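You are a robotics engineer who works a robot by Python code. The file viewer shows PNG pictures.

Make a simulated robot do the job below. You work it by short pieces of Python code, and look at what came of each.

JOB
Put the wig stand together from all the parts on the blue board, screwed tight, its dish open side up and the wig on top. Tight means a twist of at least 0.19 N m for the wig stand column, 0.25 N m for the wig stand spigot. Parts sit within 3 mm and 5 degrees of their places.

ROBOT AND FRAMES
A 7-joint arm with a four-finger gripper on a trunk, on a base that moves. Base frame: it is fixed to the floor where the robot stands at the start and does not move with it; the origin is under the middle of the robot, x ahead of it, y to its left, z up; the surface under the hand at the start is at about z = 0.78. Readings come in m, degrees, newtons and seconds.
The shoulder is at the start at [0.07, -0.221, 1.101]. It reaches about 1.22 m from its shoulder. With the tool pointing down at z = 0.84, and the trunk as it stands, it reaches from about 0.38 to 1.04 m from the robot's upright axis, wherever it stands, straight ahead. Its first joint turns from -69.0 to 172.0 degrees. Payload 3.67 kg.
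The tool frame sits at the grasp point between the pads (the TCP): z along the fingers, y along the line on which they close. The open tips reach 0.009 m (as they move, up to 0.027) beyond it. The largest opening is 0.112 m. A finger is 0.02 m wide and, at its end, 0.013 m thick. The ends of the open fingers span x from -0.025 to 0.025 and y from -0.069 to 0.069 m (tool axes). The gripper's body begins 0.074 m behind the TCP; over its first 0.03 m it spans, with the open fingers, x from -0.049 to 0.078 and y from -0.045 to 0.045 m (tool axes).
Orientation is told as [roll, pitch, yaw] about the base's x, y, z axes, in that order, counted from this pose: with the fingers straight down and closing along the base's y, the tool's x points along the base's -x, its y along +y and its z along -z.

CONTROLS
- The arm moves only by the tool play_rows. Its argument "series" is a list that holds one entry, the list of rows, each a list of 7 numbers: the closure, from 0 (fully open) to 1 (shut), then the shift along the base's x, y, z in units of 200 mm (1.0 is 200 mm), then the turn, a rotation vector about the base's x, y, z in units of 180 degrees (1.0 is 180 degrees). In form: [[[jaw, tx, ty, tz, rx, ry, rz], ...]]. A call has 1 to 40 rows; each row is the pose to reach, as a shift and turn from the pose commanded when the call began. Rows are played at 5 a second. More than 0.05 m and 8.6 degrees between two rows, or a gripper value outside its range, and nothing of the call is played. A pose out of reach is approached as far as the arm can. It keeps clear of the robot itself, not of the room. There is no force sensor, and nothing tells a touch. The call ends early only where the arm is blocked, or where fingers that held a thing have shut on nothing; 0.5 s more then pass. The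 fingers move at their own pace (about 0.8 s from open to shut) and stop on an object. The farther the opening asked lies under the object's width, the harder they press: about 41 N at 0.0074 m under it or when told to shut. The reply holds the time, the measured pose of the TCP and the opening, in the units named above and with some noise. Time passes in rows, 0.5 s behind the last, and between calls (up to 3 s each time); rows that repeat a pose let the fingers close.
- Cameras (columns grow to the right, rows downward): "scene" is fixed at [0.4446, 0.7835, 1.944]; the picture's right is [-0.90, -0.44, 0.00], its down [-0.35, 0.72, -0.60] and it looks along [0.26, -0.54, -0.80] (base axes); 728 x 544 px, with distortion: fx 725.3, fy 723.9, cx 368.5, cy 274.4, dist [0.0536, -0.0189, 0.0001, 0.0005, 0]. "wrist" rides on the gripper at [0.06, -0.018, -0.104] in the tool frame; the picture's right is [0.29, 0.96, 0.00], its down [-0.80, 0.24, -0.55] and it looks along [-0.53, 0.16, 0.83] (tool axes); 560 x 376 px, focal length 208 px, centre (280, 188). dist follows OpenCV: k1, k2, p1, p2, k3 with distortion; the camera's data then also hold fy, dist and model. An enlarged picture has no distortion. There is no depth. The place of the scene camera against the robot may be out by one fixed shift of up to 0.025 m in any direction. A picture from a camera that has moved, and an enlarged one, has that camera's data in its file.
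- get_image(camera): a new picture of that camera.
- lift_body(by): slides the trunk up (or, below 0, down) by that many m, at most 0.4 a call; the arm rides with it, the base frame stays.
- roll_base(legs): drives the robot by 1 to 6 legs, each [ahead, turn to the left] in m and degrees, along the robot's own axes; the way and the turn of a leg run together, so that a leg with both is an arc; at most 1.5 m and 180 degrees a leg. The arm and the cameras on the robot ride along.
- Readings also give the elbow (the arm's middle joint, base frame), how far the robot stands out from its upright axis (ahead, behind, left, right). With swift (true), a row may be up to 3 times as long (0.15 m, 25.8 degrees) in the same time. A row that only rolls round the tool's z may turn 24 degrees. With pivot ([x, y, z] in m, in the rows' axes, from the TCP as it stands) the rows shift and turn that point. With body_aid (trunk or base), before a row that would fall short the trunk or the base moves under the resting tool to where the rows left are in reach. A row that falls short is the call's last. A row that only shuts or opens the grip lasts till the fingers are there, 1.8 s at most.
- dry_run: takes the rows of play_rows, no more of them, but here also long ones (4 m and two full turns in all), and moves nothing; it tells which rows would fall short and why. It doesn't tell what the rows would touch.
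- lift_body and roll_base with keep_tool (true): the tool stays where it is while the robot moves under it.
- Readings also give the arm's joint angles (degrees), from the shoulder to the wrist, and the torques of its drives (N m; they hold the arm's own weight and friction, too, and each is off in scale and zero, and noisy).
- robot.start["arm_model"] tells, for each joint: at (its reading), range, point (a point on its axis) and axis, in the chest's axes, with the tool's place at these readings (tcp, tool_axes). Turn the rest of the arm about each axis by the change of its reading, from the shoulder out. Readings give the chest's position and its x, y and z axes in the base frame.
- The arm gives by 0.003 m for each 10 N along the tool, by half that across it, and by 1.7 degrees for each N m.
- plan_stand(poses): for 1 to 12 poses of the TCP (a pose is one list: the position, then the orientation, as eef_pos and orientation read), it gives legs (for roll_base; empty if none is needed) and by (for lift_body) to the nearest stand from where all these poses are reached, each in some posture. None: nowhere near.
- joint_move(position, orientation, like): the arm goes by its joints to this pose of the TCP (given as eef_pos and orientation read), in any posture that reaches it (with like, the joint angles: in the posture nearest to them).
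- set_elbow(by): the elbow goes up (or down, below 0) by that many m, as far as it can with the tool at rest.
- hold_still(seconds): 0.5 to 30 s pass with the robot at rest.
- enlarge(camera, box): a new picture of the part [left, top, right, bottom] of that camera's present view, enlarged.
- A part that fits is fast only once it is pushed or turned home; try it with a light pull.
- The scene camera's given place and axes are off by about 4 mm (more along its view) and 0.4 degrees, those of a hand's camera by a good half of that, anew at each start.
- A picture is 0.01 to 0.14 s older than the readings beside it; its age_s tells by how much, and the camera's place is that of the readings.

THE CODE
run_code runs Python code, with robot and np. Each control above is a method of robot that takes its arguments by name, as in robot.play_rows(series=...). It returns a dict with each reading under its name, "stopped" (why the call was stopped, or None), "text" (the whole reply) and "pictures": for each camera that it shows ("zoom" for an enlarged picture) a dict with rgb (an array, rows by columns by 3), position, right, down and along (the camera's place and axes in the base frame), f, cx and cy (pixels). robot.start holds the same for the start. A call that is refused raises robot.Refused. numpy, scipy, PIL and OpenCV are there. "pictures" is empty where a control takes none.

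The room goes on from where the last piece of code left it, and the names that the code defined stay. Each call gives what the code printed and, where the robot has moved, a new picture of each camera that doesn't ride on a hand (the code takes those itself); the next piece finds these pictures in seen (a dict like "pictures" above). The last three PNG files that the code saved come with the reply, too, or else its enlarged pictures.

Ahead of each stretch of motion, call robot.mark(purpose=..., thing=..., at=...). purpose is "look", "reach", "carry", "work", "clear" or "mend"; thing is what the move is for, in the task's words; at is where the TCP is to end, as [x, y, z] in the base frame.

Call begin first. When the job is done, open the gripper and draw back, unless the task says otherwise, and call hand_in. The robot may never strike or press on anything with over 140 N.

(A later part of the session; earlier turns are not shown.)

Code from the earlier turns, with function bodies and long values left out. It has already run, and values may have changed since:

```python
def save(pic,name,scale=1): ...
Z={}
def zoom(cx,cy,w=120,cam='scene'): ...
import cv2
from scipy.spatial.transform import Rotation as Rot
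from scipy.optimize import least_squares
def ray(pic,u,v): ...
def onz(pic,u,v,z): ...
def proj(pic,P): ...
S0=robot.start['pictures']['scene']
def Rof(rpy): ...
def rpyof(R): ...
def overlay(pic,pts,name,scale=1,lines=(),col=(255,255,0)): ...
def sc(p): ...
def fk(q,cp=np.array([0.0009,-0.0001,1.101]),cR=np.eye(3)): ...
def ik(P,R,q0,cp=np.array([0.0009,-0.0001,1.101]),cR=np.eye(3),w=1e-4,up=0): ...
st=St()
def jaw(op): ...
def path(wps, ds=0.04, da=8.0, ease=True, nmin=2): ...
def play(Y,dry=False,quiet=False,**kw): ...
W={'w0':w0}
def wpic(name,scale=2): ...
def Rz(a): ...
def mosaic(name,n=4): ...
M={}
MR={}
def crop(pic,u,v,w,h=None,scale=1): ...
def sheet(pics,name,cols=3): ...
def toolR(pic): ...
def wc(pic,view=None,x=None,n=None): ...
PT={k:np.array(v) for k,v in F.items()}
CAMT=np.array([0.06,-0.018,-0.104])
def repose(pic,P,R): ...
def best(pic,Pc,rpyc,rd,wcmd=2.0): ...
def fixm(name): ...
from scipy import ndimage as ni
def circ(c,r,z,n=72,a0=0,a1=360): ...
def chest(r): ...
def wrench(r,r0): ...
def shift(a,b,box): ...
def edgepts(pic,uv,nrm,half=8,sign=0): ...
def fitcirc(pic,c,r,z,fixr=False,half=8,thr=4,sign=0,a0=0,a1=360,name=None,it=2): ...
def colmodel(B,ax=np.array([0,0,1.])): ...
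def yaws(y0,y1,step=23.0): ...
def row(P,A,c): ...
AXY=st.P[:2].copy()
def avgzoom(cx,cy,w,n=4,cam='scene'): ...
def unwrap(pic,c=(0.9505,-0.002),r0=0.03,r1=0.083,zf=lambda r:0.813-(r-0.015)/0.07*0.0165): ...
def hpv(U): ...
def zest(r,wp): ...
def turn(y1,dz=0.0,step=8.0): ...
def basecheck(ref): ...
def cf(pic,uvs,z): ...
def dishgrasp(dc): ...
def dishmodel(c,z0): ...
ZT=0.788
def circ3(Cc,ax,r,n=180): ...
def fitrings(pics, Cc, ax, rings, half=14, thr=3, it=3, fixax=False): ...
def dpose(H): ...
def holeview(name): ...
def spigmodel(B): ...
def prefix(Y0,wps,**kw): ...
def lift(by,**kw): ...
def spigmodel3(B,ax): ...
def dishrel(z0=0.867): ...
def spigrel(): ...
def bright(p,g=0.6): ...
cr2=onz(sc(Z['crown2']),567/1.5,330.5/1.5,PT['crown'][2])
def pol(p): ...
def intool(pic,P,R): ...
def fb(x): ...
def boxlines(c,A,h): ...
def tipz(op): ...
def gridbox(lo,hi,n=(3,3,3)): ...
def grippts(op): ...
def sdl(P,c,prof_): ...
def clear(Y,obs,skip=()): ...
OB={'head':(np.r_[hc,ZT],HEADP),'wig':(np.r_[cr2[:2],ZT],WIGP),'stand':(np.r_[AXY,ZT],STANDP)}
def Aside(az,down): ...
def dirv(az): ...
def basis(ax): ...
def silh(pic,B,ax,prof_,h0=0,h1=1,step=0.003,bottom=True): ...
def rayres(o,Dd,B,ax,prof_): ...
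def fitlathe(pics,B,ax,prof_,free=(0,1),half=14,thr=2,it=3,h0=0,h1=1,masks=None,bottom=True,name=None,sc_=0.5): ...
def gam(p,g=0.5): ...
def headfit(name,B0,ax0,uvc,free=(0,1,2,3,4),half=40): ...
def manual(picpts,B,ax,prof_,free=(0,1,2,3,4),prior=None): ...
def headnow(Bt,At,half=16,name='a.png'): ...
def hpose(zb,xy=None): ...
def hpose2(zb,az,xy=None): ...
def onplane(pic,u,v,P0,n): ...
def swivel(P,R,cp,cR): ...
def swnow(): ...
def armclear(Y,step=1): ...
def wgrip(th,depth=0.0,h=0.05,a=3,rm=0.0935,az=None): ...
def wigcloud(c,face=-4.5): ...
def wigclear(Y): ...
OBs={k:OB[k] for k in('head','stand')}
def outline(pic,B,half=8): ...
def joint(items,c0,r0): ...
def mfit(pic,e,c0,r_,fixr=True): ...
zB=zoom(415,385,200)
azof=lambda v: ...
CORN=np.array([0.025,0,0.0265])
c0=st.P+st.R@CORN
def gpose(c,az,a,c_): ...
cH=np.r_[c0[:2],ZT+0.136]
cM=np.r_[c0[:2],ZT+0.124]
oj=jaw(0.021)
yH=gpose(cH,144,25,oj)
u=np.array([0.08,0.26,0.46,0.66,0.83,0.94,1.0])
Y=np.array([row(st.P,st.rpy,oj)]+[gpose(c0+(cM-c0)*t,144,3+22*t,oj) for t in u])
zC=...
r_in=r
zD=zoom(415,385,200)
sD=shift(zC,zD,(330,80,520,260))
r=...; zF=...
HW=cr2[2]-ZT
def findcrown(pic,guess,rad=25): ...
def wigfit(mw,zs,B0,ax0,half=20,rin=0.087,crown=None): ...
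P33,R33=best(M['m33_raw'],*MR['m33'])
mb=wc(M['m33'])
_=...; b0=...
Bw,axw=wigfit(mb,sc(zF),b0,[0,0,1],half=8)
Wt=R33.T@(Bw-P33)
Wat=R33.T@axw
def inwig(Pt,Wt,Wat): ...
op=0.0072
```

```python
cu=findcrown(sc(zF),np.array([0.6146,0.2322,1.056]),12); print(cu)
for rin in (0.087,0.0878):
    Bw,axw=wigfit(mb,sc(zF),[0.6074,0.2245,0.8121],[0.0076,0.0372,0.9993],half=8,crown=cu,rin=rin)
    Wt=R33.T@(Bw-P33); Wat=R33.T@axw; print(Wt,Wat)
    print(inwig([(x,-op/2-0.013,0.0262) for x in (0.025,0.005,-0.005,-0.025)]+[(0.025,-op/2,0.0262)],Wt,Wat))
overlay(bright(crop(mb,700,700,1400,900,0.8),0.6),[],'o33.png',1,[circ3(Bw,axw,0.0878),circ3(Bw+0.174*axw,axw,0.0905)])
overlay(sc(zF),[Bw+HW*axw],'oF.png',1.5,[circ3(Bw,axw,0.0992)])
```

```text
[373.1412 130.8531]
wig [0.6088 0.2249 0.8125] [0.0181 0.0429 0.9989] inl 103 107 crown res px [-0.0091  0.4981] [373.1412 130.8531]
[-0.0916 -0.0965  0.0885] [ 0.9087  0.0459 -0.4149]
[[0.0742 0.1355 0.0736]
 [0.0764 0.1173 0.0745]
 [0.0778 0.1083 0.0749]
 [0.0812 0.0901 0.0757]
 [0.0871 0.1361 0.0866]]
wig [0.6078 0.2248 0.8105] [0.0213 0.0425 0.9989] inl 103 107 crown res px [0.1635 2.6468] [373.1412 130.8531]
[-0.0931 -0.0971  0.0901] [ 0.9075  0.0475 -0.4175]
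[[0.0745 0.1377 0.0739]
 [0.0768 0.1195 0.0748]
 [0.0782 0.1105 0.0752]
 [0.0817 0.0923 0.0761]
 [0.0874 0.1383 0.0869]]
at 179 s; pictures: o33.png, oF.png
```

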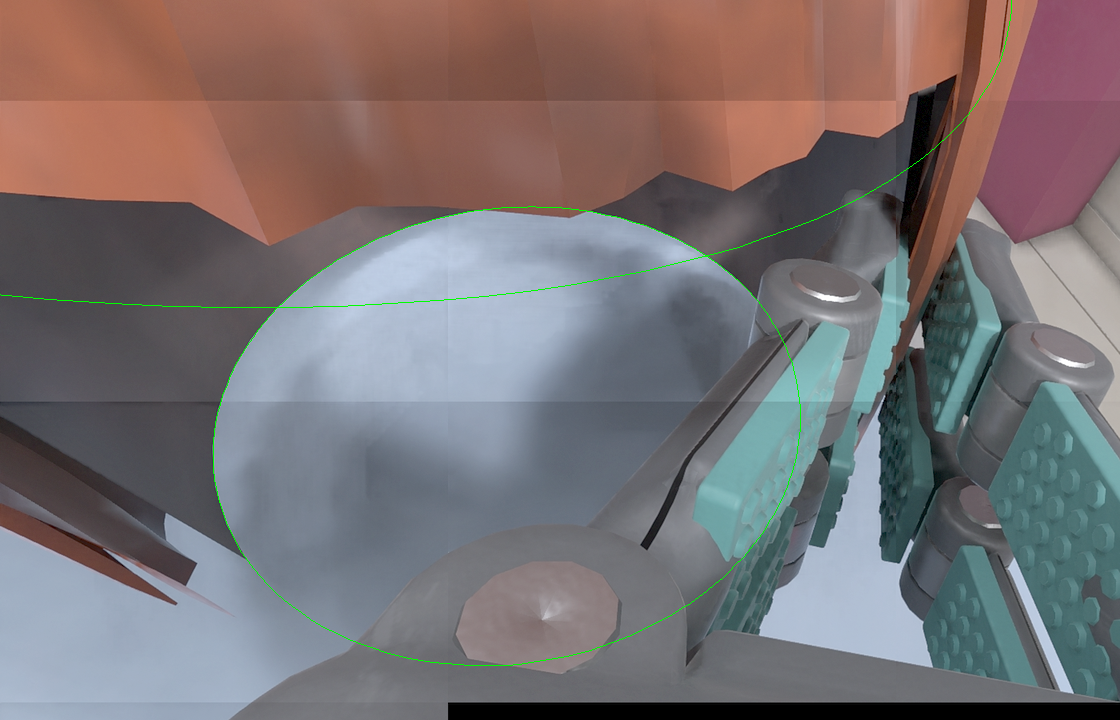

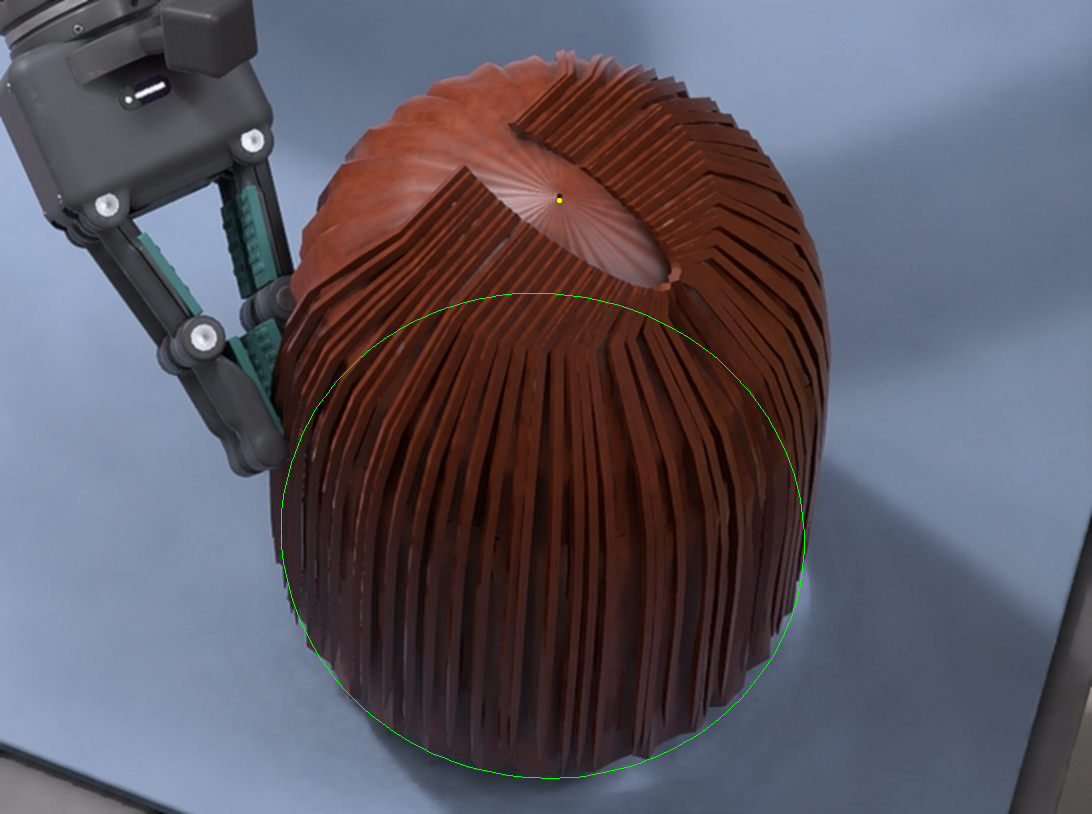

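```python
Wt=np.array([-0.0920,-0.0967,0.0889]); Wat=np.array([0.9084,0.0463,-0.4156]); Wat/=np.linalg.norm(Wat)
Rlev=Rot.align_vectors([[0,0,1]],[st.R@Wat])[0].as_matrix()@st.R; A_lev=rpyof(Rlev); print(A_lev,st.rpy)
def wpose(B,az,c=1.0):
    A=A_lev+[0,0,az-144]; return (np.array(B,float)-Rof(A)@Wt,A,c)
azw=20; HXY=np.array([0.9492,-0.0016])
B0=st.P+st.R@Wt
Y=path([wpose((0.607,0.226,0.95),135),wpose((0.65,0.20,1.125),103),wpose((0.82,0.08,1.17),52),wpose(np.r_[HXY,1.14],azw)],ds=0.03,da=6)
clear(Y,OBs); armclear(Y,3)
print([round(float(sdl(circ3(y[:3]+Rof(y[3:6])@Wt,Rof(y[3:6])@Wat,0.1),*OB['head']).min()),3) for y in Y])
r=play(np.r_[Y,[row(*wpose(np.r_[HXY,z],azw)) for z in (1.05,0.97,0.88)]],dry=True)
q=np.array(st.last['joint angles']); cp,cR=chest(st.last)
for y in Y[::2]:
    q,e,ea=ik(y[:3],Rof(y[3:6]),q,cp,cR); print(q.round(),fk(q,cp,cR)[2][3].round(2))
```

```text
[  6.3568  65.2816 -30.2311] [  0.  65. -36.]
{'head': (0.0519, 'ball', 1), 'stand': (0.1509, 'ball', 0), 'table': (0.1253, 'dist-', 0)}
0 [0.699 0.278 0.947] 144 L 0.80 [0.058 0.052 0.034 0.028 0.033] [81. 69. 65. 72. 81.]
3 [0.7   0.268 1.033] 142 L 0.75 [0.06  0.06  0.059 0.05  0.047] [79. 65. 59. 66. 75.]
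6 [0.705 0.249 1.118] 137 L 0.71 [0.099 0.099 0.099 0.098 0.092] [79. 63. 56. 61. 71.]
9 [0.723 0.219 1.197] 124 L 0.66 [0.158 0.158 0.158 0.158 0.157] [76. 56. 47. 52. 63.]
12 [0.751 0.174 1.253] 107 L 0.61 [0.219 0.219 0.219 0.219 0.219] [69. 47. 34. 41. 53.]
15 [0.788 0.112 1.276] 90 L 0.58 [0.26 0.26 0.26 0.26 0.26] [63. 38. 22. 32. 47.]
18 [0.83  0.043 1.291] 72 L 0.56 [0.295 0.295 0.295 0.295 0.295] [56. 30. 10. 27. 44.]
21 [ 0.872 -0.018  1.295] 55 L 0.55 [0.313 0.313 0.313 0.313 0.313] [48. 23.  4. 28. 45.]
24 [ 0.912 -0.07   1.282] 38 L 0.56 [0.303 0.303 0.303 0.303 0.303] [41. 22. 19. 36. 50.]
27 [ 0.94  -0.102  1.265] 26 L 0.57 [0.283 0.283 0.283 0.283 0.283] [37. 27. 31. 44. 55.]
[0.27, 0.268, 0.259, 0.25, 0.242, 0.235, 0.228, 0.222, 0.217, 0.213, 0.207, 0.2, 0.19, 0.176, 0.16, 0.143, 0.126, 0.107, 0.091, 0.077, 0.063, 0.055, 0.047, 0.043, 0.043, 0.047, 0.054, 0.057]
31 rows; every row is in reach
[ 83.  47.  64.  83. -15. -62.  66.] [ 0.7  -0.22  1.29]
[ 87.  51.  66.  89. -16. -58.  71.] [ 0.69 -0.26  1.31]
[ 90.  56.  68.  94. -17. -55.  77.] [ 0.68 -0.3   1.33]
[ 93.  60.  70.  99. -19. -53.  84.] [ 0.67 -0.33  1.35]
[ 96.  65.  73. 104. -22. -48.  93.] [ 0.65 -0.38  1.36]
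[101.  71.  73. 109. -28. -42. 104.] [ 0.62 -0.42  1.37]
[107.  76.  70. 113. -36. -35. 117.] [ 0.6  -0.46  1.38]
[113.  81.  66. 116. -48. -29. 134.] [ 0.56 -0.5   1.38]
[116.  87.  66. 119. -67. -28. 154.] [ 0.53 -0.53  1.36]
[ 36.  92. 147. 120. -83. -27. 172.] [ 0.5  -0.56  1.36]
[ 32.  98. 147. 118. -78. -19. 172.] [ 0.48 -0.57  1.41]
[ 25. 106. 147. 117. -72.  -9. 172.] [ 0.45 -0.57  1.47]
[ 31.  99. 147. 121.  42.  35.  59.] [ 0.47 -0.57  1.42]
[ 30.  97. 147. 120.  35.  43.  67.] [ 0.48 -0.57  1.4 ]
at 179 s; pictures: scene
```

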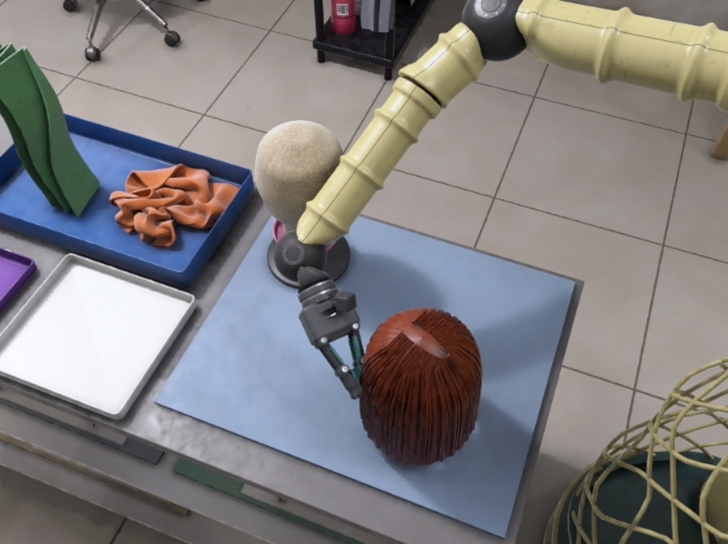

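```python
Y=path([wpose((0.612,0.228,0.96),136),wpose((0.68,0.25,1.15),112)],ds=0.03,da=5)
clear(Y,OBs); armclear(Y,4); r=play(Y,dry=True)
if 'every row' in r['text']:
    r=play(Y); h0=r['robot x, y, heading']; ax0=r['chest axes'][0]; w34=wpic('w34',0)
    r=robot.roll_base(legs=[[0,-22]]); print(r['text']); h1=r['robot x, y, heading']
    dth=azof(r['chest axes'][0])-azof(ax0); Pexp=Rz(dth)@(st.P-[h0[0],h0[1],0])+[h1[0],h1[1],0]; print(dth,Pexp)
    st.P=(Pexp+np.array(r['eef_pos']))/2; st.rpy=st.rpy+[0,0,dth]; st.R=Rof(st.rpy); st.last=r
    print(np.degrees(Rot.from_matrix(Rof(r['orientation'])@st.R.T).as_rotvec()))
    wpic('w35',0); save(bright(W['w35'],0.6),'w35.png',2)
```

```text
{'head': (0.0506, 'ball', 1), 'stand': (0.1503, 'ball', 0), 'table': (0.1251, 'dist-', 0)}
0 [0.699 0.277 0.947] 144 L 0.80 [0.057 0.051 0.034 0.027 0.033] [81. 69. 66. 72. 81.]
4 [0.704 0.266 1.061] 142 L 0.74 [0.07  0.07  0.07  0.062 0.057] [80. 65. 60. 66. 75.]
8 [0.727 0.255 1.172] 135 L 0.71 [0.137 0.137 0.137 0.135 0.124] [80. 64. 56. 62. 71.]
12 [0.775 0.246 1.266] 119 L 0.70 [0.212 0.212 0.212 0.212 0.198] [76. 57. 47. 52. 62.]
14 rows; every row is in reach
t 181.9 pos [0.7802, 0.2453, 1.2759] ori [6.0, 65.2, -62.5] open 0.0072 stop None
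  q [112.7, 63.1, 62.3, 100.3, -18.2, -43.2, 101.2] tau [39.23, -12.35, 20.63, -3.18, 1.38, 0.5, 0.33] elbow [0.6428, -0.3699, 1.4375] chest [0.0006, -0.0015, 1.3508]
clock: 184.1
eef_pos: [0.8146, -0.0708, 1.2755]
orientation: [6.1, 65.1, -84.9]
opening: 0.0072
joint angles: [112.7, 63.2, 62.2, 100.3, -18.2, -43.3, 101.1]
joint torques: [39.65, -11.99, 20.31, -2.87, 1.3, 0.49, 0.42]
elbow: [0.4536, -0.5905, 1.4401]
trunk travel left (down, up): [-0.8, 0.04]
robot x, y, heading: [-0.0008, 0.0011, 12.3]
stands out: [0.806, 0.28, 0.3, 0.763]
chest position: [0.0003, -0.0013, 1.3508]
chest axes: [[0.9778, 0.2093, -0.0005], [-0.2093, 0.9778, 0.0003], [0.0005, -0.0002, 1.0]]
-22.509199191986085 [ 0.8132 -0.0705  1.275 ]
[-0.1906  0.0909  0.0734]
at 184 s; pictures: scene, w35.png
```

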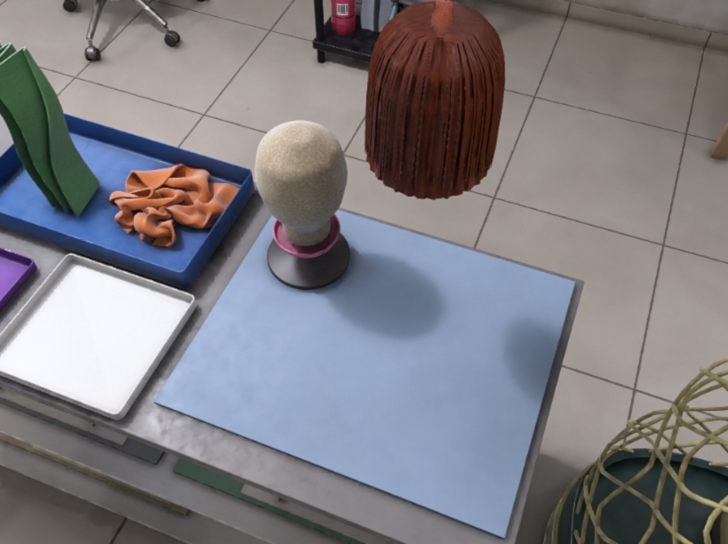

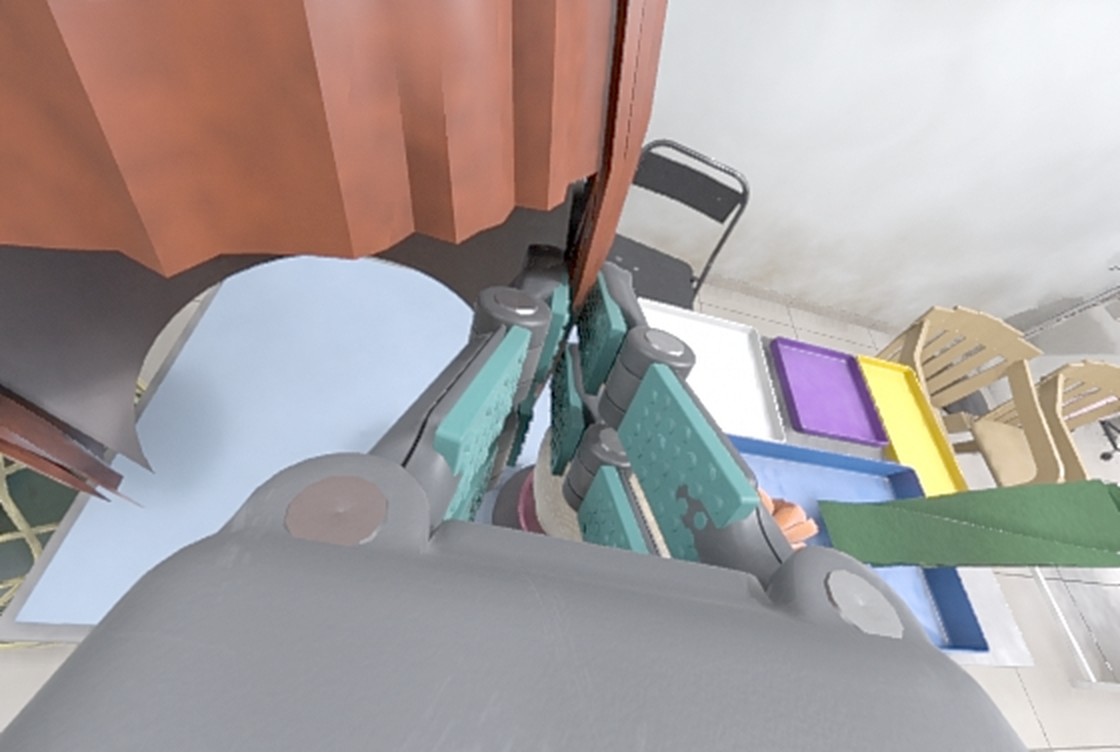

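```python
azw=76
Y=path([wpose((0.92,-0.005,1.152),78),wpose(np.r_[HXY,1.128],azw),wpose(np.r_[HXY,1.095],azw)],ds=0.03,da=5)
clear(Y,OBs); print([round(float(sdl(circ3(y[:3]+Rof(y[3:6])@Wt,Rof(y[3:6])@Wat,0.087),*OB['head']).min()),3) for y in Y])
r=play(np.r_[Y,[row(*wpose(np.r_[HXY,z],azw)) for z in (1.05,0.97,0.88)]],dry=True)
if 'every row' in r['text']:
    r=play(Y); print(r['chest axes'][2]); mosaic('m36'); print(fixm('m36'),st.P); save(bright(M['m36'],0.6),'w36.png',0.5)
    zG=zoom(297,135,360); save(zG,'zG.png',1.5)
```

```text
{'head': (0.0853, 'dist-', 10), 'stand': (0.2681, 'dist-', 10), 'table': (0.3979, 'dist-', 10)}
[0.084, 0.065, 0.048, 0.038, 0.032, 0.033, 0.039, 0.046, 0.036, 0.024, 0.019]
14 rows; every row is in reach
t 187.3 pos [1.0286, -0.0666, 1.2221] ori [5.8, 65.1, -98.6] open 0.0072 stop None
  q [101.0, 47.2, 65.8, 69.4, -10.4, -43.1, 96.0] tau [52.75, -5.38, 18.82, -4.29, 1.28, 0.23, 0.34] elbow [0.5562, -0.4744, 1.4088] chest [0.001, -0.0007, 1.3507]
[0.0006, -0.0008, 1.0]
mosaic m36 8.9 s [0. 0. 0.] (829.9, 1120.0, 752.0) (829.9, 1120.0, 752.0)
(array([ 1.0282, -0.0657,  1.2205]), array([  5.9616,  65.1239, -98.5027])) [ 1.0272 -0.0649  1.22  ]
at 187 s; pictures: scene, w36.png, zG.png
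```

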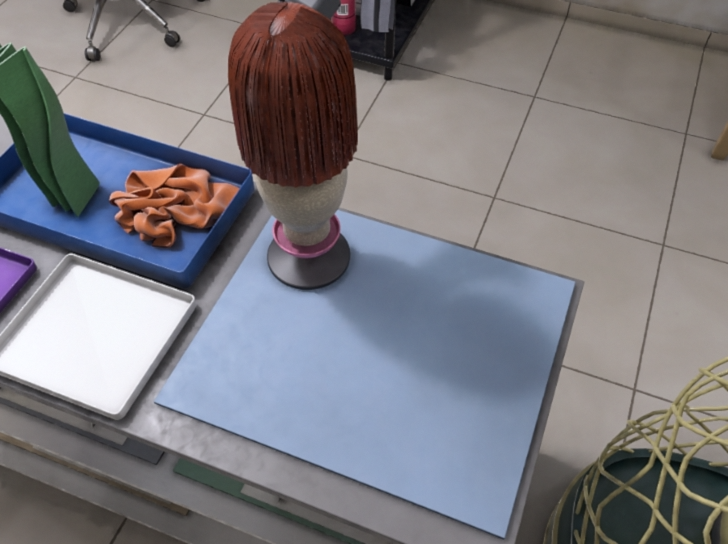

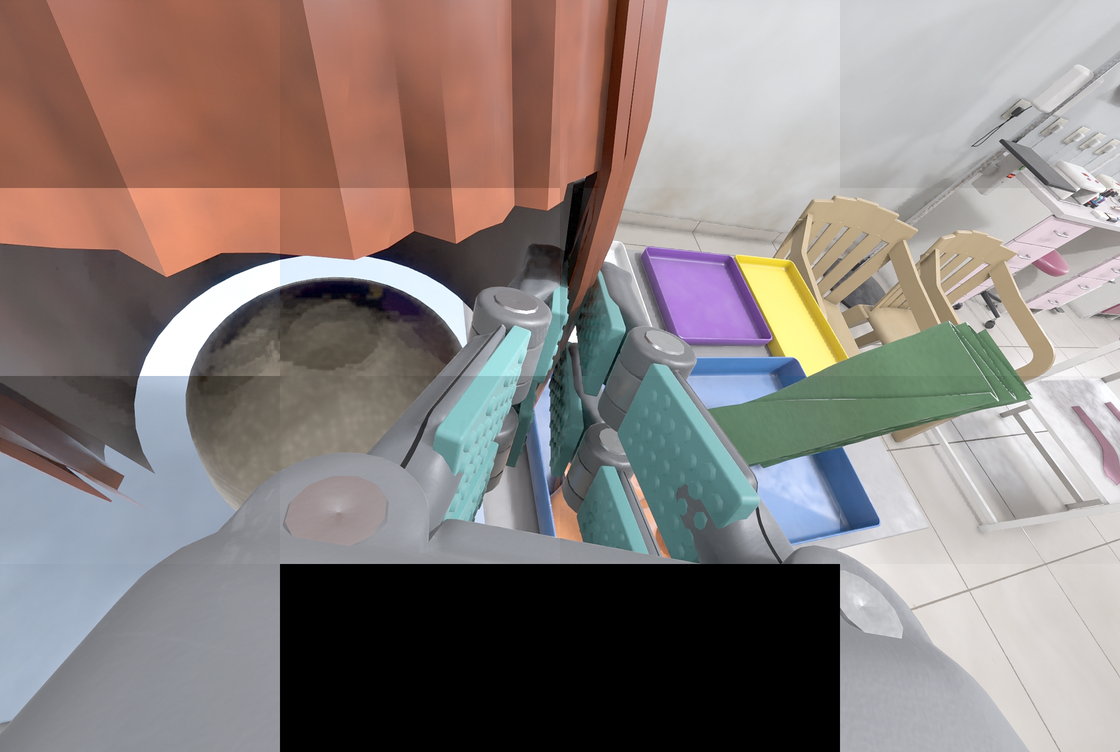

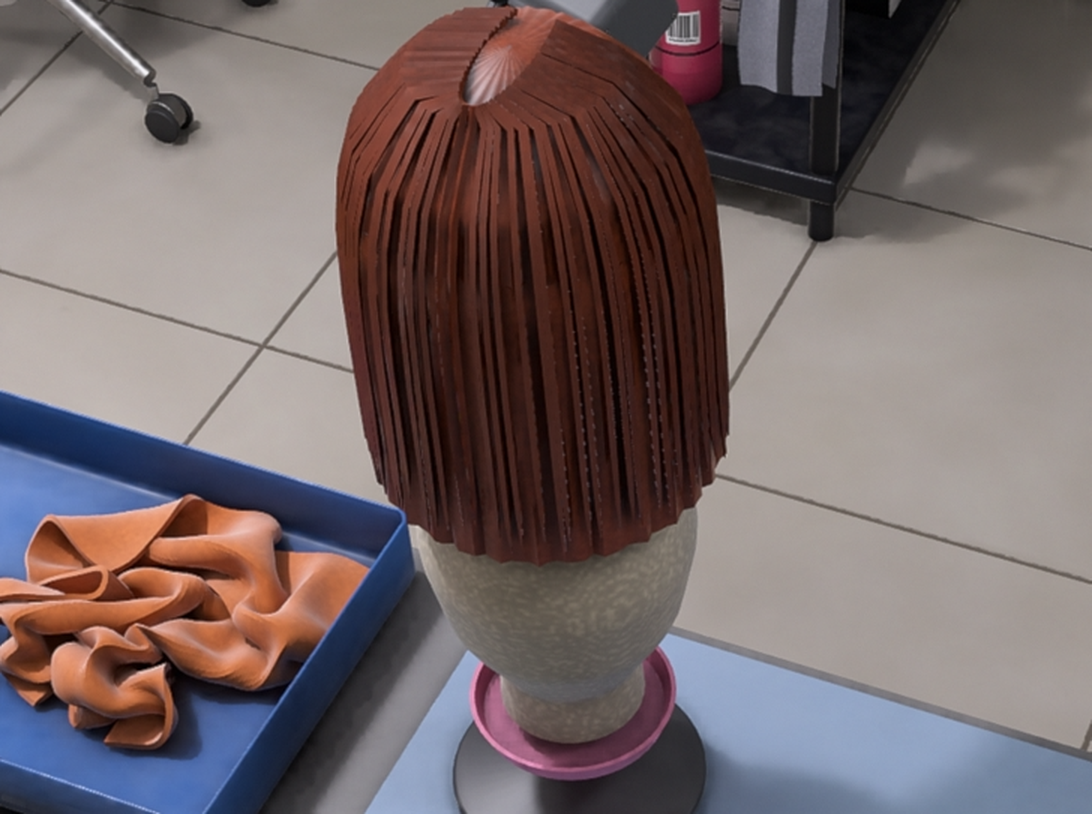

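```python
HEADP2=np.array([(0,0),(0.0457,0),(0.0445,0.036),(0.0452,0.041),(0.049,0.048),(0.0577,0.064),(0.0667,0.08),(0.070,0.088),(0.073,0.096),(0.078,0.12),(0.0808,0.135),(0.082,0.148),(0.0812,0.162),(0.0793,0.176),(0.0768,0.188),(0.0733,0.2),(0.0695,0.208),(0.064,0.216),(0.055,0.224),(0.04,0.233),(0,0.242)])
OB['head']=(np.r_[HXY,0.8803],HEADP2); OBs['head']=OB['head']
def rel(name,zs=None,crown=None):
    mc=wc(repose(gam(M[name],0.7),st.P,toolR(M[name]))); Rm=toolR(M[name])
    Bh,_,dr,n1,n2=fitlathe([mc],np.r_[HXY,0.8803],[0,0,1],HEADP2,free=(0,1),half=16,thr=2,h0=0.1,h1=0.21,bottom=False,masks=[lambda uv:(uv[:,0]<900)&(uv[:,1]<1000)&((uv[:,0]<470)|(uv[:,1]<690))],name=name+'_f.png')
    ax=Rm@Wat; Bw,_,m1,m2=fitrings([mc],st.P+Rm@Wt,ax,[(0.0872,0,1)],half=6,thr=3,fixax=True)
    print('cmd terms: head',Bh[:2],n1,n2,'wig rim',Bw,m1,m2,'model',st.P+Rm@Wt,'ax',ax); return Bh,Bw,mc
Bh,Bw,mc=rel('m36')
print(fitcirc(mc,HXY,0.0795,0.8803+0.175,half=14,a0=60,a1=215,fixr=True))
zc_=sc(zoom(285,50,122)); cu=findcrown(zc_,np.r_[HXY,1.095+HW],25); crown_s=onz(zc_,*cu,1.0955+HW); print('crown',cu,crown_s)
print('rim',cf(sc(zG),np.array([(378,482),(390,503),(411,525),(441,544),(472,555),(503,563),(541,564),(577,562),(605,557),(645,542),(675,522),(697,505),(714,482),(728,450)])/1.5,1.0955))
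overlay(zc_,[crown_s],'cr.png')
```

```text
cmd terms: head [0.9473 0.0037] 16 20 wig rim [ 0.9493 -0.0019  1.0952] 90 97 model [ 0.9487 -0.002   1.0951] ax [0.0033 0.0023 1.    ]
(array([0.9476, 0.0018]), 0.0795, 8)
crown [366.3716  70.7723] [ 0.9512 -0.0049  1.3445]
rim (array([ 0.9519, -0.0072,  0.1006]), np.float64(1.07))
at 187 s; pictures: m36_f.png, cr.png
```

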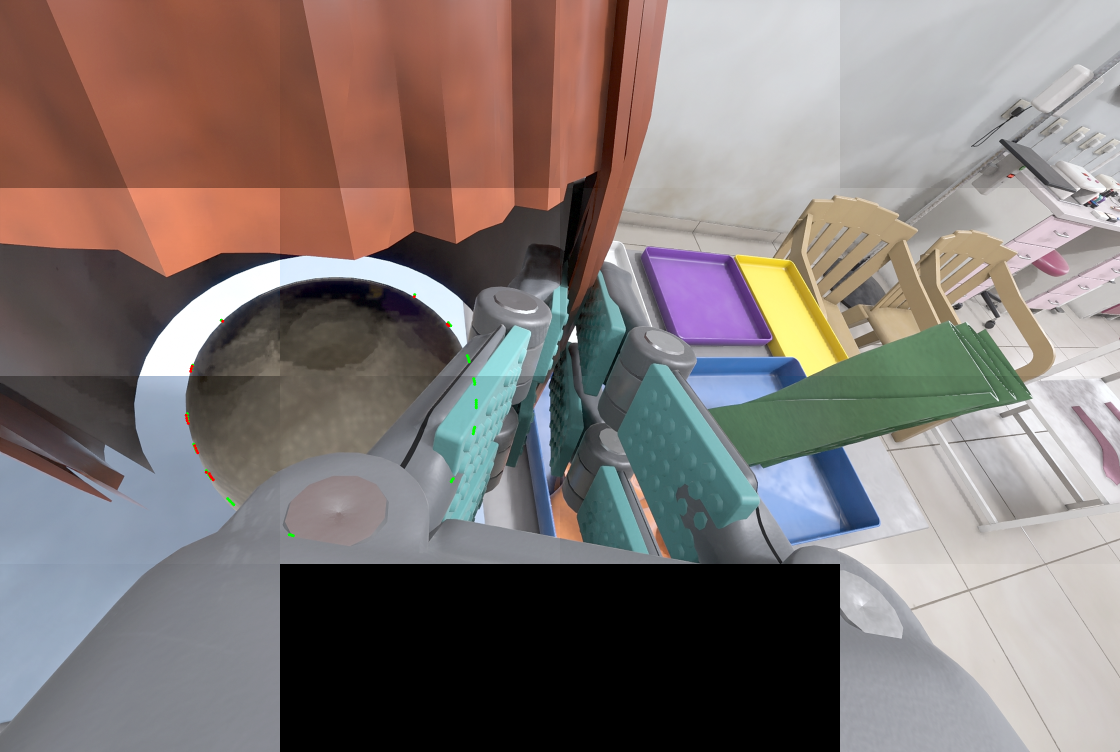

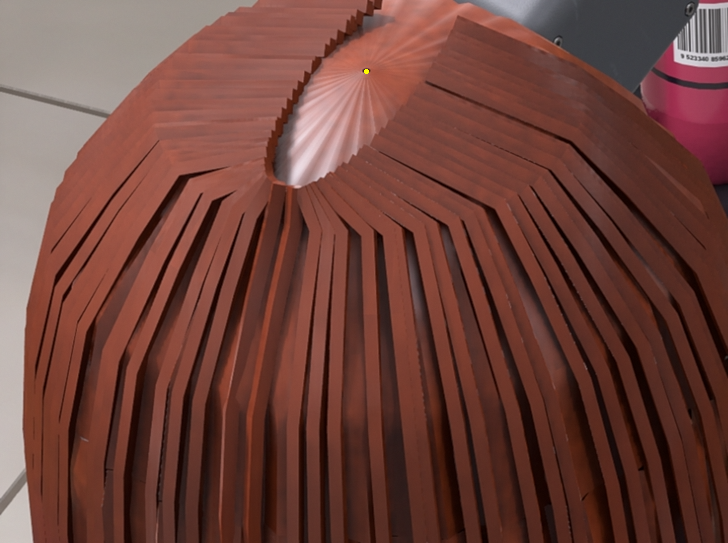

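```python
def hull2d(pic,B,prof_,hmin=0.09):
    P=np.concatenate([circ(B,np.interp(h,prof_[1:,1],prof_[1:,0]),B[2]+h,120) for h in np.arange(hmin,prof_[-1,1],0.002)])
    P=P[(P-pic['position'])@pic['along']>0.02]; uv=proj(pic,P).astype(np.float32); H=cv2.convexHull(uv)[:,0]; H=np.r_[H,H[:1]]
    s_=np.r_[0,np.cumsum(np.linalg.norm(np.diff(H,axis=0),axis=1))]; t=np.arange(0,s_[-1],8); q=np.c_[np.interp(t,s_,H[:,0]),np.interp(t,s_,H[:,1])]
    g=np.gradient(q,axis=0); n=np.c_[g[:,1],-g[:,0]]; return q,n/np.linalg.norm(n,axis=1)[:,None]
def headxy(mc,mask,B0,half=16,name=None,free=(0,1)):
    B=np.array(B0,float)
    for k in range(3):
        q,n=hull2d(mc,B,HEADP2); ok=mask(q)&(q[:,0]>half)&(q[:,1]>half); e,sv=edgepts(mc,q[ok],n[ok],max(5,half/2**k)); e=e[sv>3]
        o=np.array(mc['position']); d=np.array([ray(mc,*p)[1] for p in e])
        def un(x): v=np.zeros(4); v[list(free)]=x; return v*1e-3
        s=least_squares(lambda x:(rayres(o,d,B+un(x)[:3],np.array([0,0,1.]),HEADP2)-un(x)[3])*1e3,np.zeros(len(free)),loss='soft_l1',f_scale=0.5); B=B+un(s.x)[:3]
    if name:
        im=mc['rgb'].copy()
        for p in hull2d(mc,B,HEADP2)[0]: cv2.circle(im,(int(p[0]),int(p[1])),2,(0,255,0),-1)
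        for p in e: cv2.circle(im,(int(p[0]),int(p[1])),2,(255,0,0),-1)
        save(im[300:1130,:1300],name,0.85)
    return B,un(s.x)[3],(np.abs(s.fun)<0.5).sum(),len(s.fun)
msk=lambda uv:(uv[:,0]<915)&(uv[:,1]<1000)&((uv[:,0]<470)|(uv[:,1]<690))
print(headxy(mc,msk,Bh,name='hx.png'),headxy(mc,msk,Bh,free=(0,1,3)))
Sh=sc(Z['hs']); print('scene head',headxy(Sh,lambda uv:uv[:,1]<330,np.r_[HXY,0.8803],half=8),headxy(Sh,lambda uv:uv[:,1]<330,np.r_[HXY,0.8803],half=8,free=(0,1,3)))
print('scene head on table',headxy(sc(Z['head']),lambda uv:uv[:,1]<380,np.r_[0.7952,0.1912,ZT],half=8,free=(0,1,3)))
```

```text
(array([0.9476, 0.0013, 0.8803]), np.float64(0.0), np.int64(96), 102) (array([0.9474, 0.0018, 0.8803]), np.float64(-0.0003164593113870715), np.int64(99), 103)
scene head (array([ 0.9493, -0.0021,  0.8803]), np.float64(0.0), np.int64(81), 89) (array([ 0.9492, -0.0021,  0.8803]), np.float64(1.5108163681599848e-05), np.int64(81), 89)
scene head on table (array([0.7962, 0.1901, 0.788 ]), np.float64(8.233846366790011e-06), np.int64(90), 104)
at 187 s; pictures: hx.png
```

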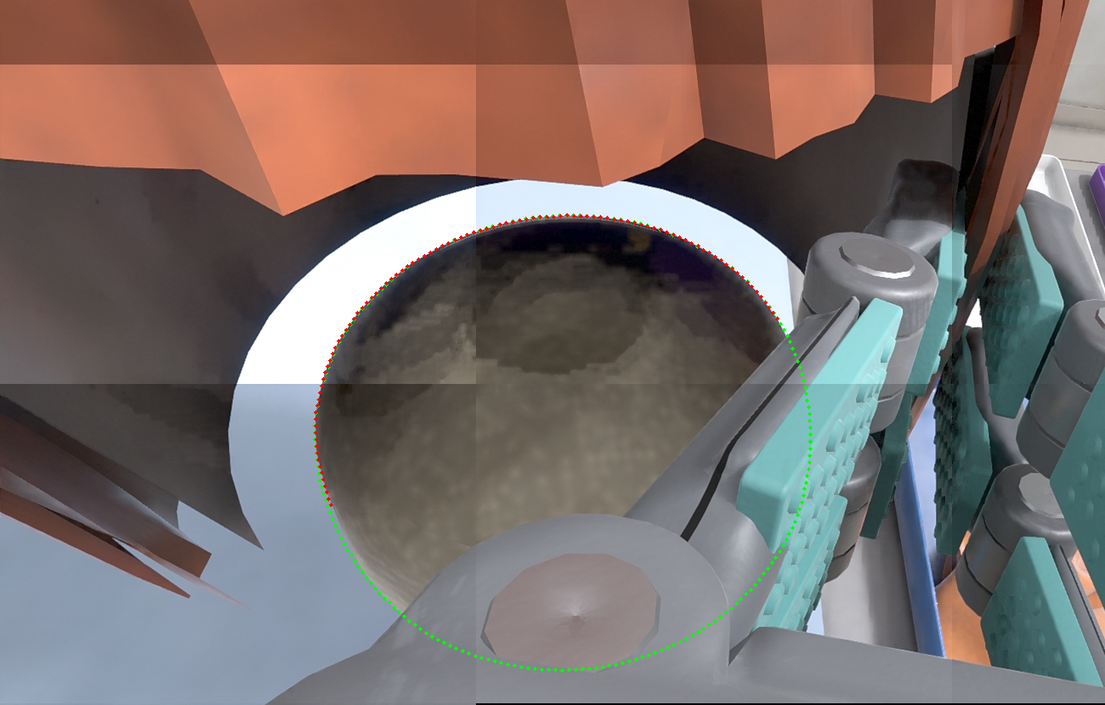

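```python
HC=np.array([0.9475,0.0014]); rfree=st.last; fd=dirv(azw-90-12)[:2]
def wrow(z,sh=0.0,c=1.0): return row(*wpose(np.r_[HC+sh*fd,z],azw,c))
wA=robot.get_image(camera='wrist')['pictures']['wrist']; sA=zoom(306,245,122)
def status():
    w_=robot.get_image(camera='wrist')['pictures']['wrist']; s_=zoom(306,245,122)
    print('  force',wrench(st.last,rfree),'off',((np.array(st.last['eef_pos'])-st.P)*1e3).round(1),'fringe px',shift(wA,w_,(60,90,250,128)),'stand px',shift(sA,s_,(130,400,420,530))); return w_,s_
r=play([wrow(z) for z in (1.088,1.075,1.06,1.045,1.032,1.02,1.012)]); w_,s_=status()
mosaic('m37'); print(fixm('m37'),st.P); save(bright(M['m37'],0.6),'w37.png',0.5)
zc_=sc(zoom(289,85,122)); cu=findcrown(zc_,np.r_[HXY,1.012+HW],20); print('crown',cu,onz(zc_,*cu,1.0125+HW))
```

```text
t 189.2 pos [1.0262, -0.0633, 1.1376] ori [5.7, 65.1, -98.8] open 0.0072 stop None
  q [92.9, 46.8, 69.3, 68.1, -10.0, -41.2, 90.5] tau [52.69, -0.58, 18.58, -2.49, 1.29, 0.01, 0.41] elbow [0.5617, -0.4709, 1.3611] chest [0.0012, -0.001, 1.3554]
  force (array([ 2.4,  2.1, -0.8]), array([-0.06,  4.8 , -0.24,  1.8 ,  0.01, -0.22,  0.07])) off [ 0.7 -1.4  0.6] fringe px (array([-0.1661, -0.1192], dtype=float32), 0.9640143513679504) stand px (array([-0.0083, -0.0185], dtype=float32), 0.9999001622200012)
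mosaic m37 9.4 s [0. 0. 0.] (829.9, 1120.0, 752.0) (829.9, 1120.0, 752.0)
(array([ 1.0261, -0.0626,  1.137 ]), array([  5.8502,  65.1103, -98.6532])) [ 1.0255 -0.0619  1.137 ]
crown [374.3491 163.6828] [ 0.9479 -0.0005  1.2615]
at 189 s; pictures: scene, w37.png
```

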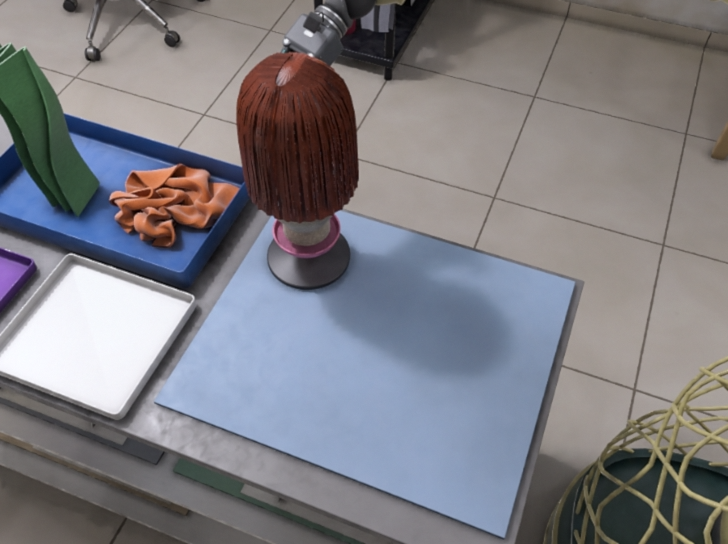

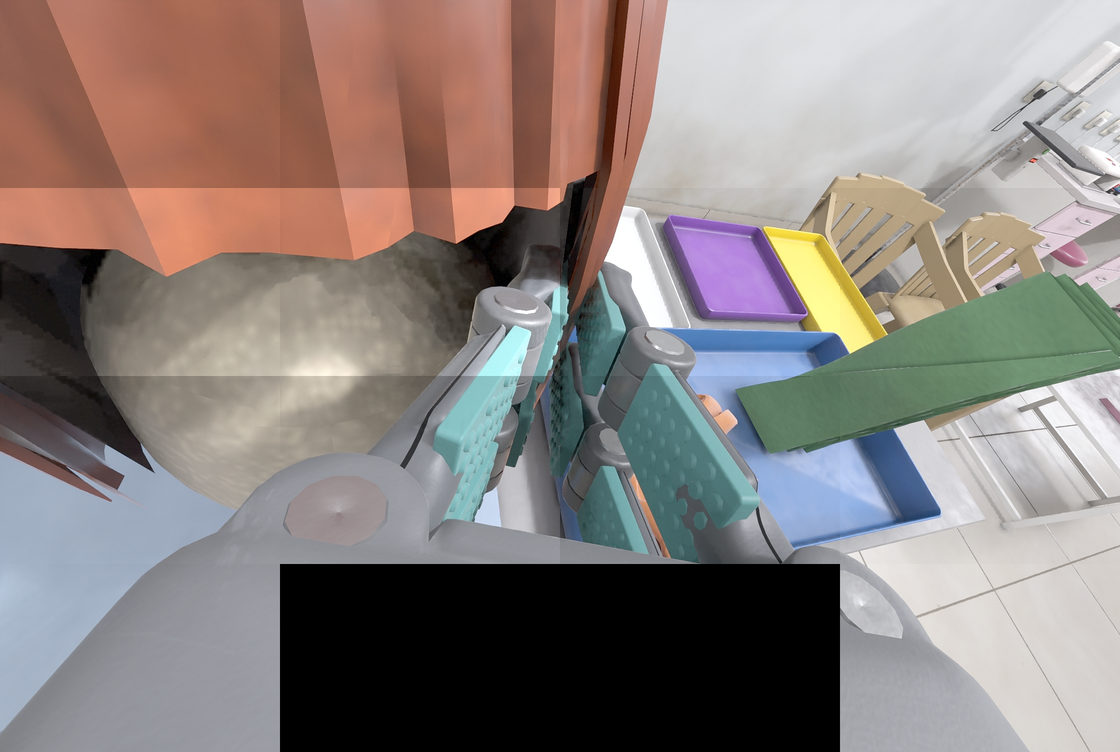

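```python
rfree=st.last; wA,sA=w_,s_
r=play([wrow(z,s) for z,s in ((1.005,0.0005),(0.992,0.0013),(0.978,0.0022),(0.964,0.003),(0.952,0.0036),(0.944,0.004))]); w_,s_=status()
def crownnow(zb):
    u,v=proj(sc(S0),np.r_[HXY,zb+HW]); z_=sc(zoom(u,v+20,122)); cu=findcrown(z_,np.r_[HXY+0.003*fd,zb+HW],22); p=onz(z_,*cu,zb+HW); print('  crown',cu,p); return z_
zc_=crownnow(0.944); save(bright(w_,0.6),'w38.png',2)
```

```text
t 190.7 pos [1.0297, -0.0647, 1.0679] ori [5.5, 65.1, -98.8] open 0.0072 stop None
  q [87.3, 45.1, 70.4, 64.5, -7.1, -41.4, 84.5] tau [53.07, 1.3, 17.94, -3.17, 1.21, 0.12, 0.23] elbow [0.5694, -0.4565, 1.3221] chest [0.001, -0.0011, 1.3553]
  force (array([ 0.1,  1.8, -0.1]), array([ 0.38,  1.88, -0.64, -0.68, -0.08,  0.11, -0.18])) off [ 0.6 -1.  -1.1] fringe px (array([0.1213, 0.0618], dtype=float32), 0.9613147974014282) stand px (array([-2.4573, -1.5975], dtype=float32), 0.9823675751686096)
  crown [363.7789 147.9519] [ 0.9522 -0.0037  1.193 ]
at 191 s; pictures: scene, w38.png
```

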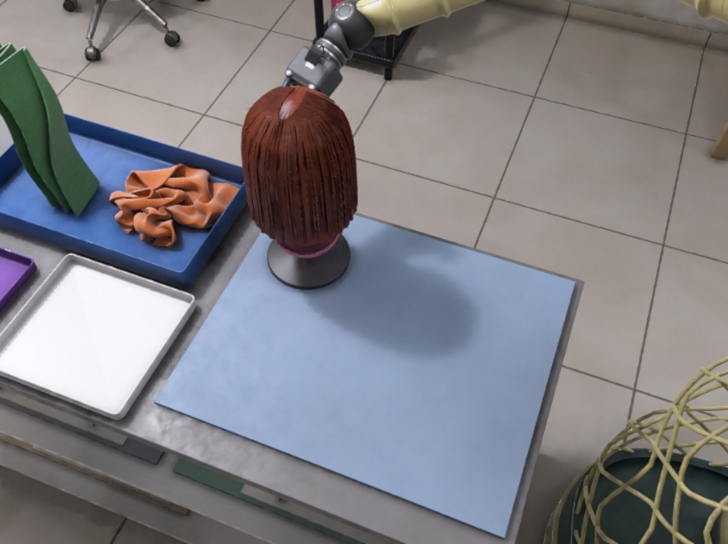

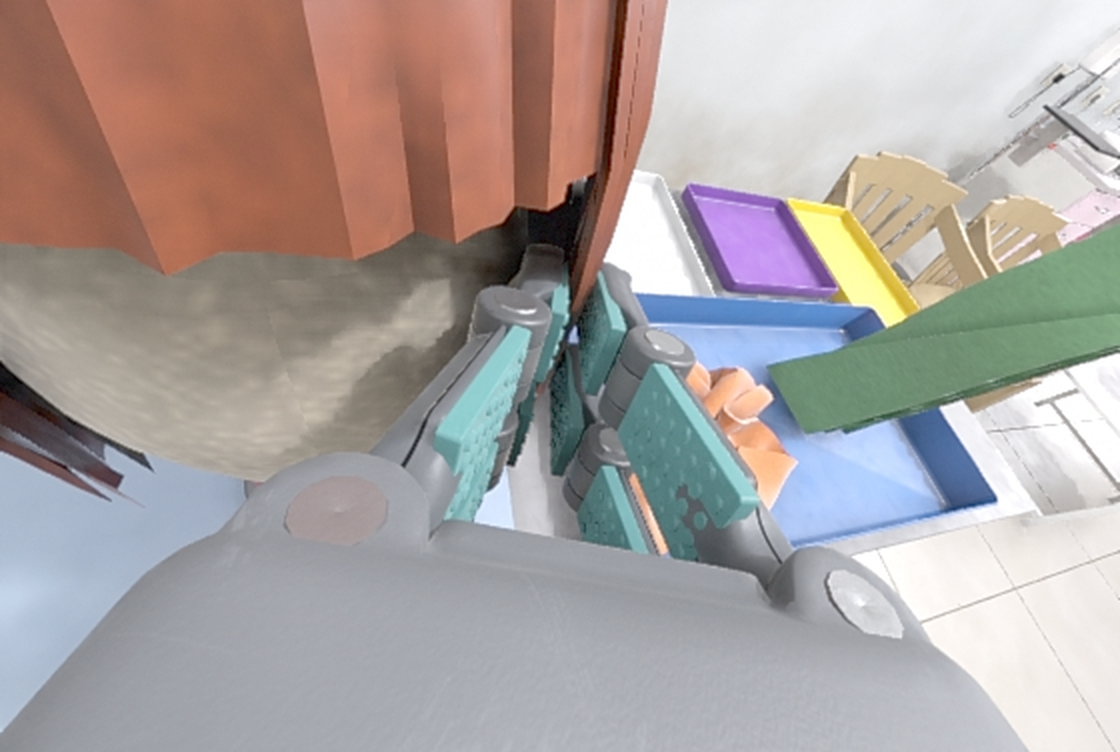

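```python
for bx in [(120,290,200,400),(200,450,330,540),(380,470,520,543),(560,290,650,420)]: print(bx,shift(sA,s_,(bx[0],bx[1],bx[2],min(bx[3],535))))
for p in (sA,s_): print(fitcirc(sc(p),PT['stud'],0.0846,0.7965,sign=1,a0=-5,a1=40,fixr=True,half=5),fitcirc(sc(p),PT['stud'],0.0855,0.788,sign=1,a0=50,a1=190,half=5))
sheet([sA,s_],'ss.png',2)
Q=np.r_[AXY,0.79]; print([proj(sc(s_),Q+d)-proj(sc(s_),Q) for d in np.eye(3)*1e-3])
```

```text
(120, 290, 200, 400) (array([-0.0094, -0.0403], dtype=float32), 0.999830424785614)
(200, 450, 330, 540) (array([-9.0064, -4.9899], dtype=float32), 0.9684761762619019)
(380, 470, 520, 543) (array([-0.2285, -0.0926], dtype=float32), 0.9915241003036499)
(560, 290, 650, 420) (array([ 0.001, -0.352], dtype=float32), 0.9992320537567139)
(array([ 0.951 , -0.0015]), 0.0846, 173) (array([0.9489, 0.0021]), np.float64(0.082350746335855), 81)
(array([ 0.951 , -0.0015]), 0.0846, 165) (array([0.949 , 0.0018]), np.float64(0.08264738882804766), 73)
[array([-2.5546, -1.0134]), array([-1.4015,  2.065 ]), array([-0.1791, -1.7852])]
at 191 s; pictures: ss.png
```

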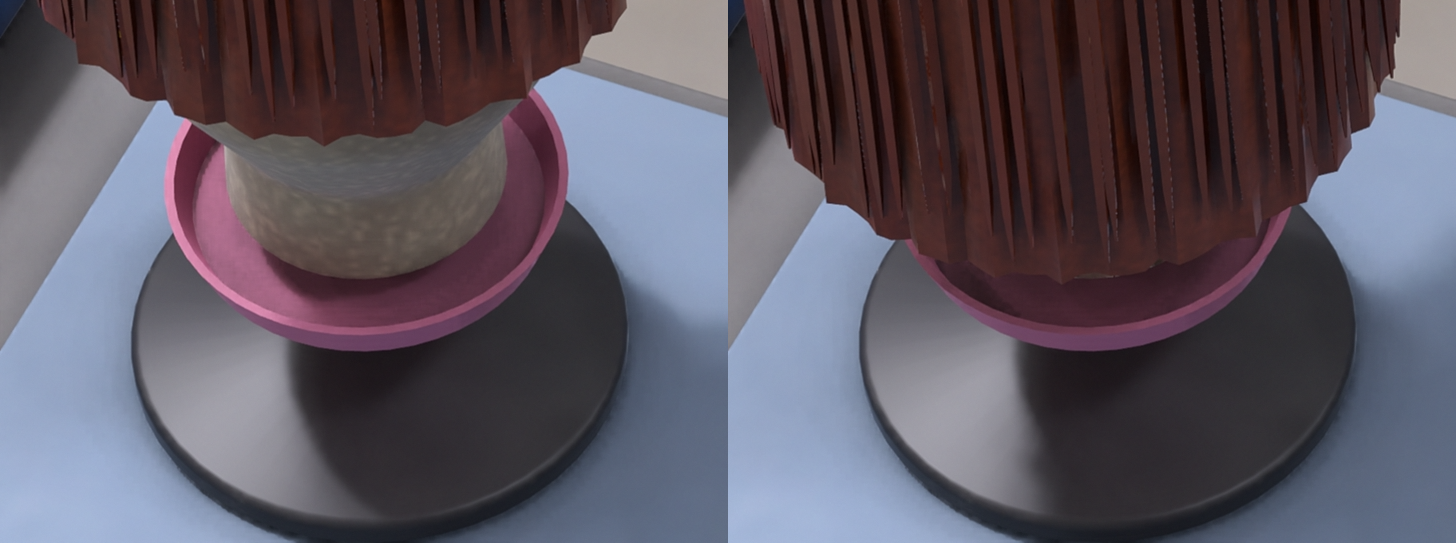

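```python
def status():
    w_=robot.get_image(camera='wrist')['pictures']['wrist']; s_=zoom(306,245,122)
    Fv,d=wrench(st.last,rfree); off=(np.array(st.last['eef_pos'])+w_['position']-toolR(w_)@CAMT)/2-st.P; fs=shift(wA,w_,(130,20,330,100))[0]
    print('  force',Fv,d,'off',(off*1e3).round(1),'wig px',fs,'stand px',shift(sA,s_,(120,290,200,400))[0],shift(sA,s_,(560,290,650,420))[0]); return w_,s_,Fv,d,fs
rfree=st.last; wA=w_; zb=0.944
for z in (0.936,0.929,0.923):
    r=play([wrow((zb+z)/2-0.001,0.004),wrow(z,0.004)]); zb=z; w_,s_,Fv,d,fs=status(); zc_=crownnow(z)
    if Fv[2]>2.5 or abs(d[6])>0.2 or np.abs(fs).max()>1.2: break
save(bright(w_,0.6),'w39.png',2)
```

```text
t 191.5 pos [1.0285, -0.0646, 1.0612] ori [5.4, 65.1, -98.8] open 0.0072 stop None
  q [86.6, 44.8, 70.5, 63.9, -6.7, -41.5, 83.8] tau [54.24, 2.46, 17.58, -2.66, 1.22, 0.23, 0.3] elbow [0.572, -0.455, 1.3185] chest [0.0009, -0.001, 1.3553]
  force [-0.1  0.2 -0.2] [ 1.17  1.16 -0.36  0.51  0.01  0.11  0.07] off [-0.2 -0.9  0.1] wig px [ 0.1796 -0.6193] stand px [-0.0132 -0.0523] [ 0.0758 -0.7905]
  crown [357.7583 148.5995] [ 0.9526 -0.003   1.185 ]
t 192.2 pos [1.0301, -0.0652, 1.0547] ori [5.4, 65.2, -99.0] open 0.0072 stop None
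  q [86.0, 44.5, 70.6, 63.4, -6.4, -41.6, 83.1] tau [53.93, 2.43, 17.85, -2.66, 1.21, 0.17, 0.28] elbow [0.5707, -0.4512, 1.3159] chest [0.0011, -0.001, 1.3553]
  force [ 0.1  0.3 -0.3] [ 0.86  1.13 -0.09  0.51  0.    0.05  0.05] off [ 1.6 -1.4  0.2] wig px [ 0.0677 -0.4981] stand px [-0.0144 -0.0699] [ 0.0639 -1.0331]
  crown [358.657  148.2685] [ 0.9525 -0.0023  1.178 ]
t 192.8 pos [1.03, -0.0635, 1.0488] ori [5.6, 65.2, -98.7] open 0.0072 stop None
  q [85.6, 44.4, 70.7, 63.2, -6.2, -41.5, 82.7] tau [53.84, 2.71, 17.88, -2.83, 1.22, 0.16, 0.32] elbow [0.5689, -0.4498, 1.3108] chest [0.0012, -0.001, 1.3553]
  force [ 0.2  0.6 -0.4] [ 0.77  1.41 -0.06  0.34  0.01  0.04  0.09] off [ 1.6 -0.5  0.4] wig px [ 0.0498 -0.4345] stand px [-0.0517  0.4933] [ 0.0595 -1.0644]
  crown [359.5586 146.9543] [ 0.9529 -0.0024  1.172 ]
at 193 s; pictures: scene, w39.png
```

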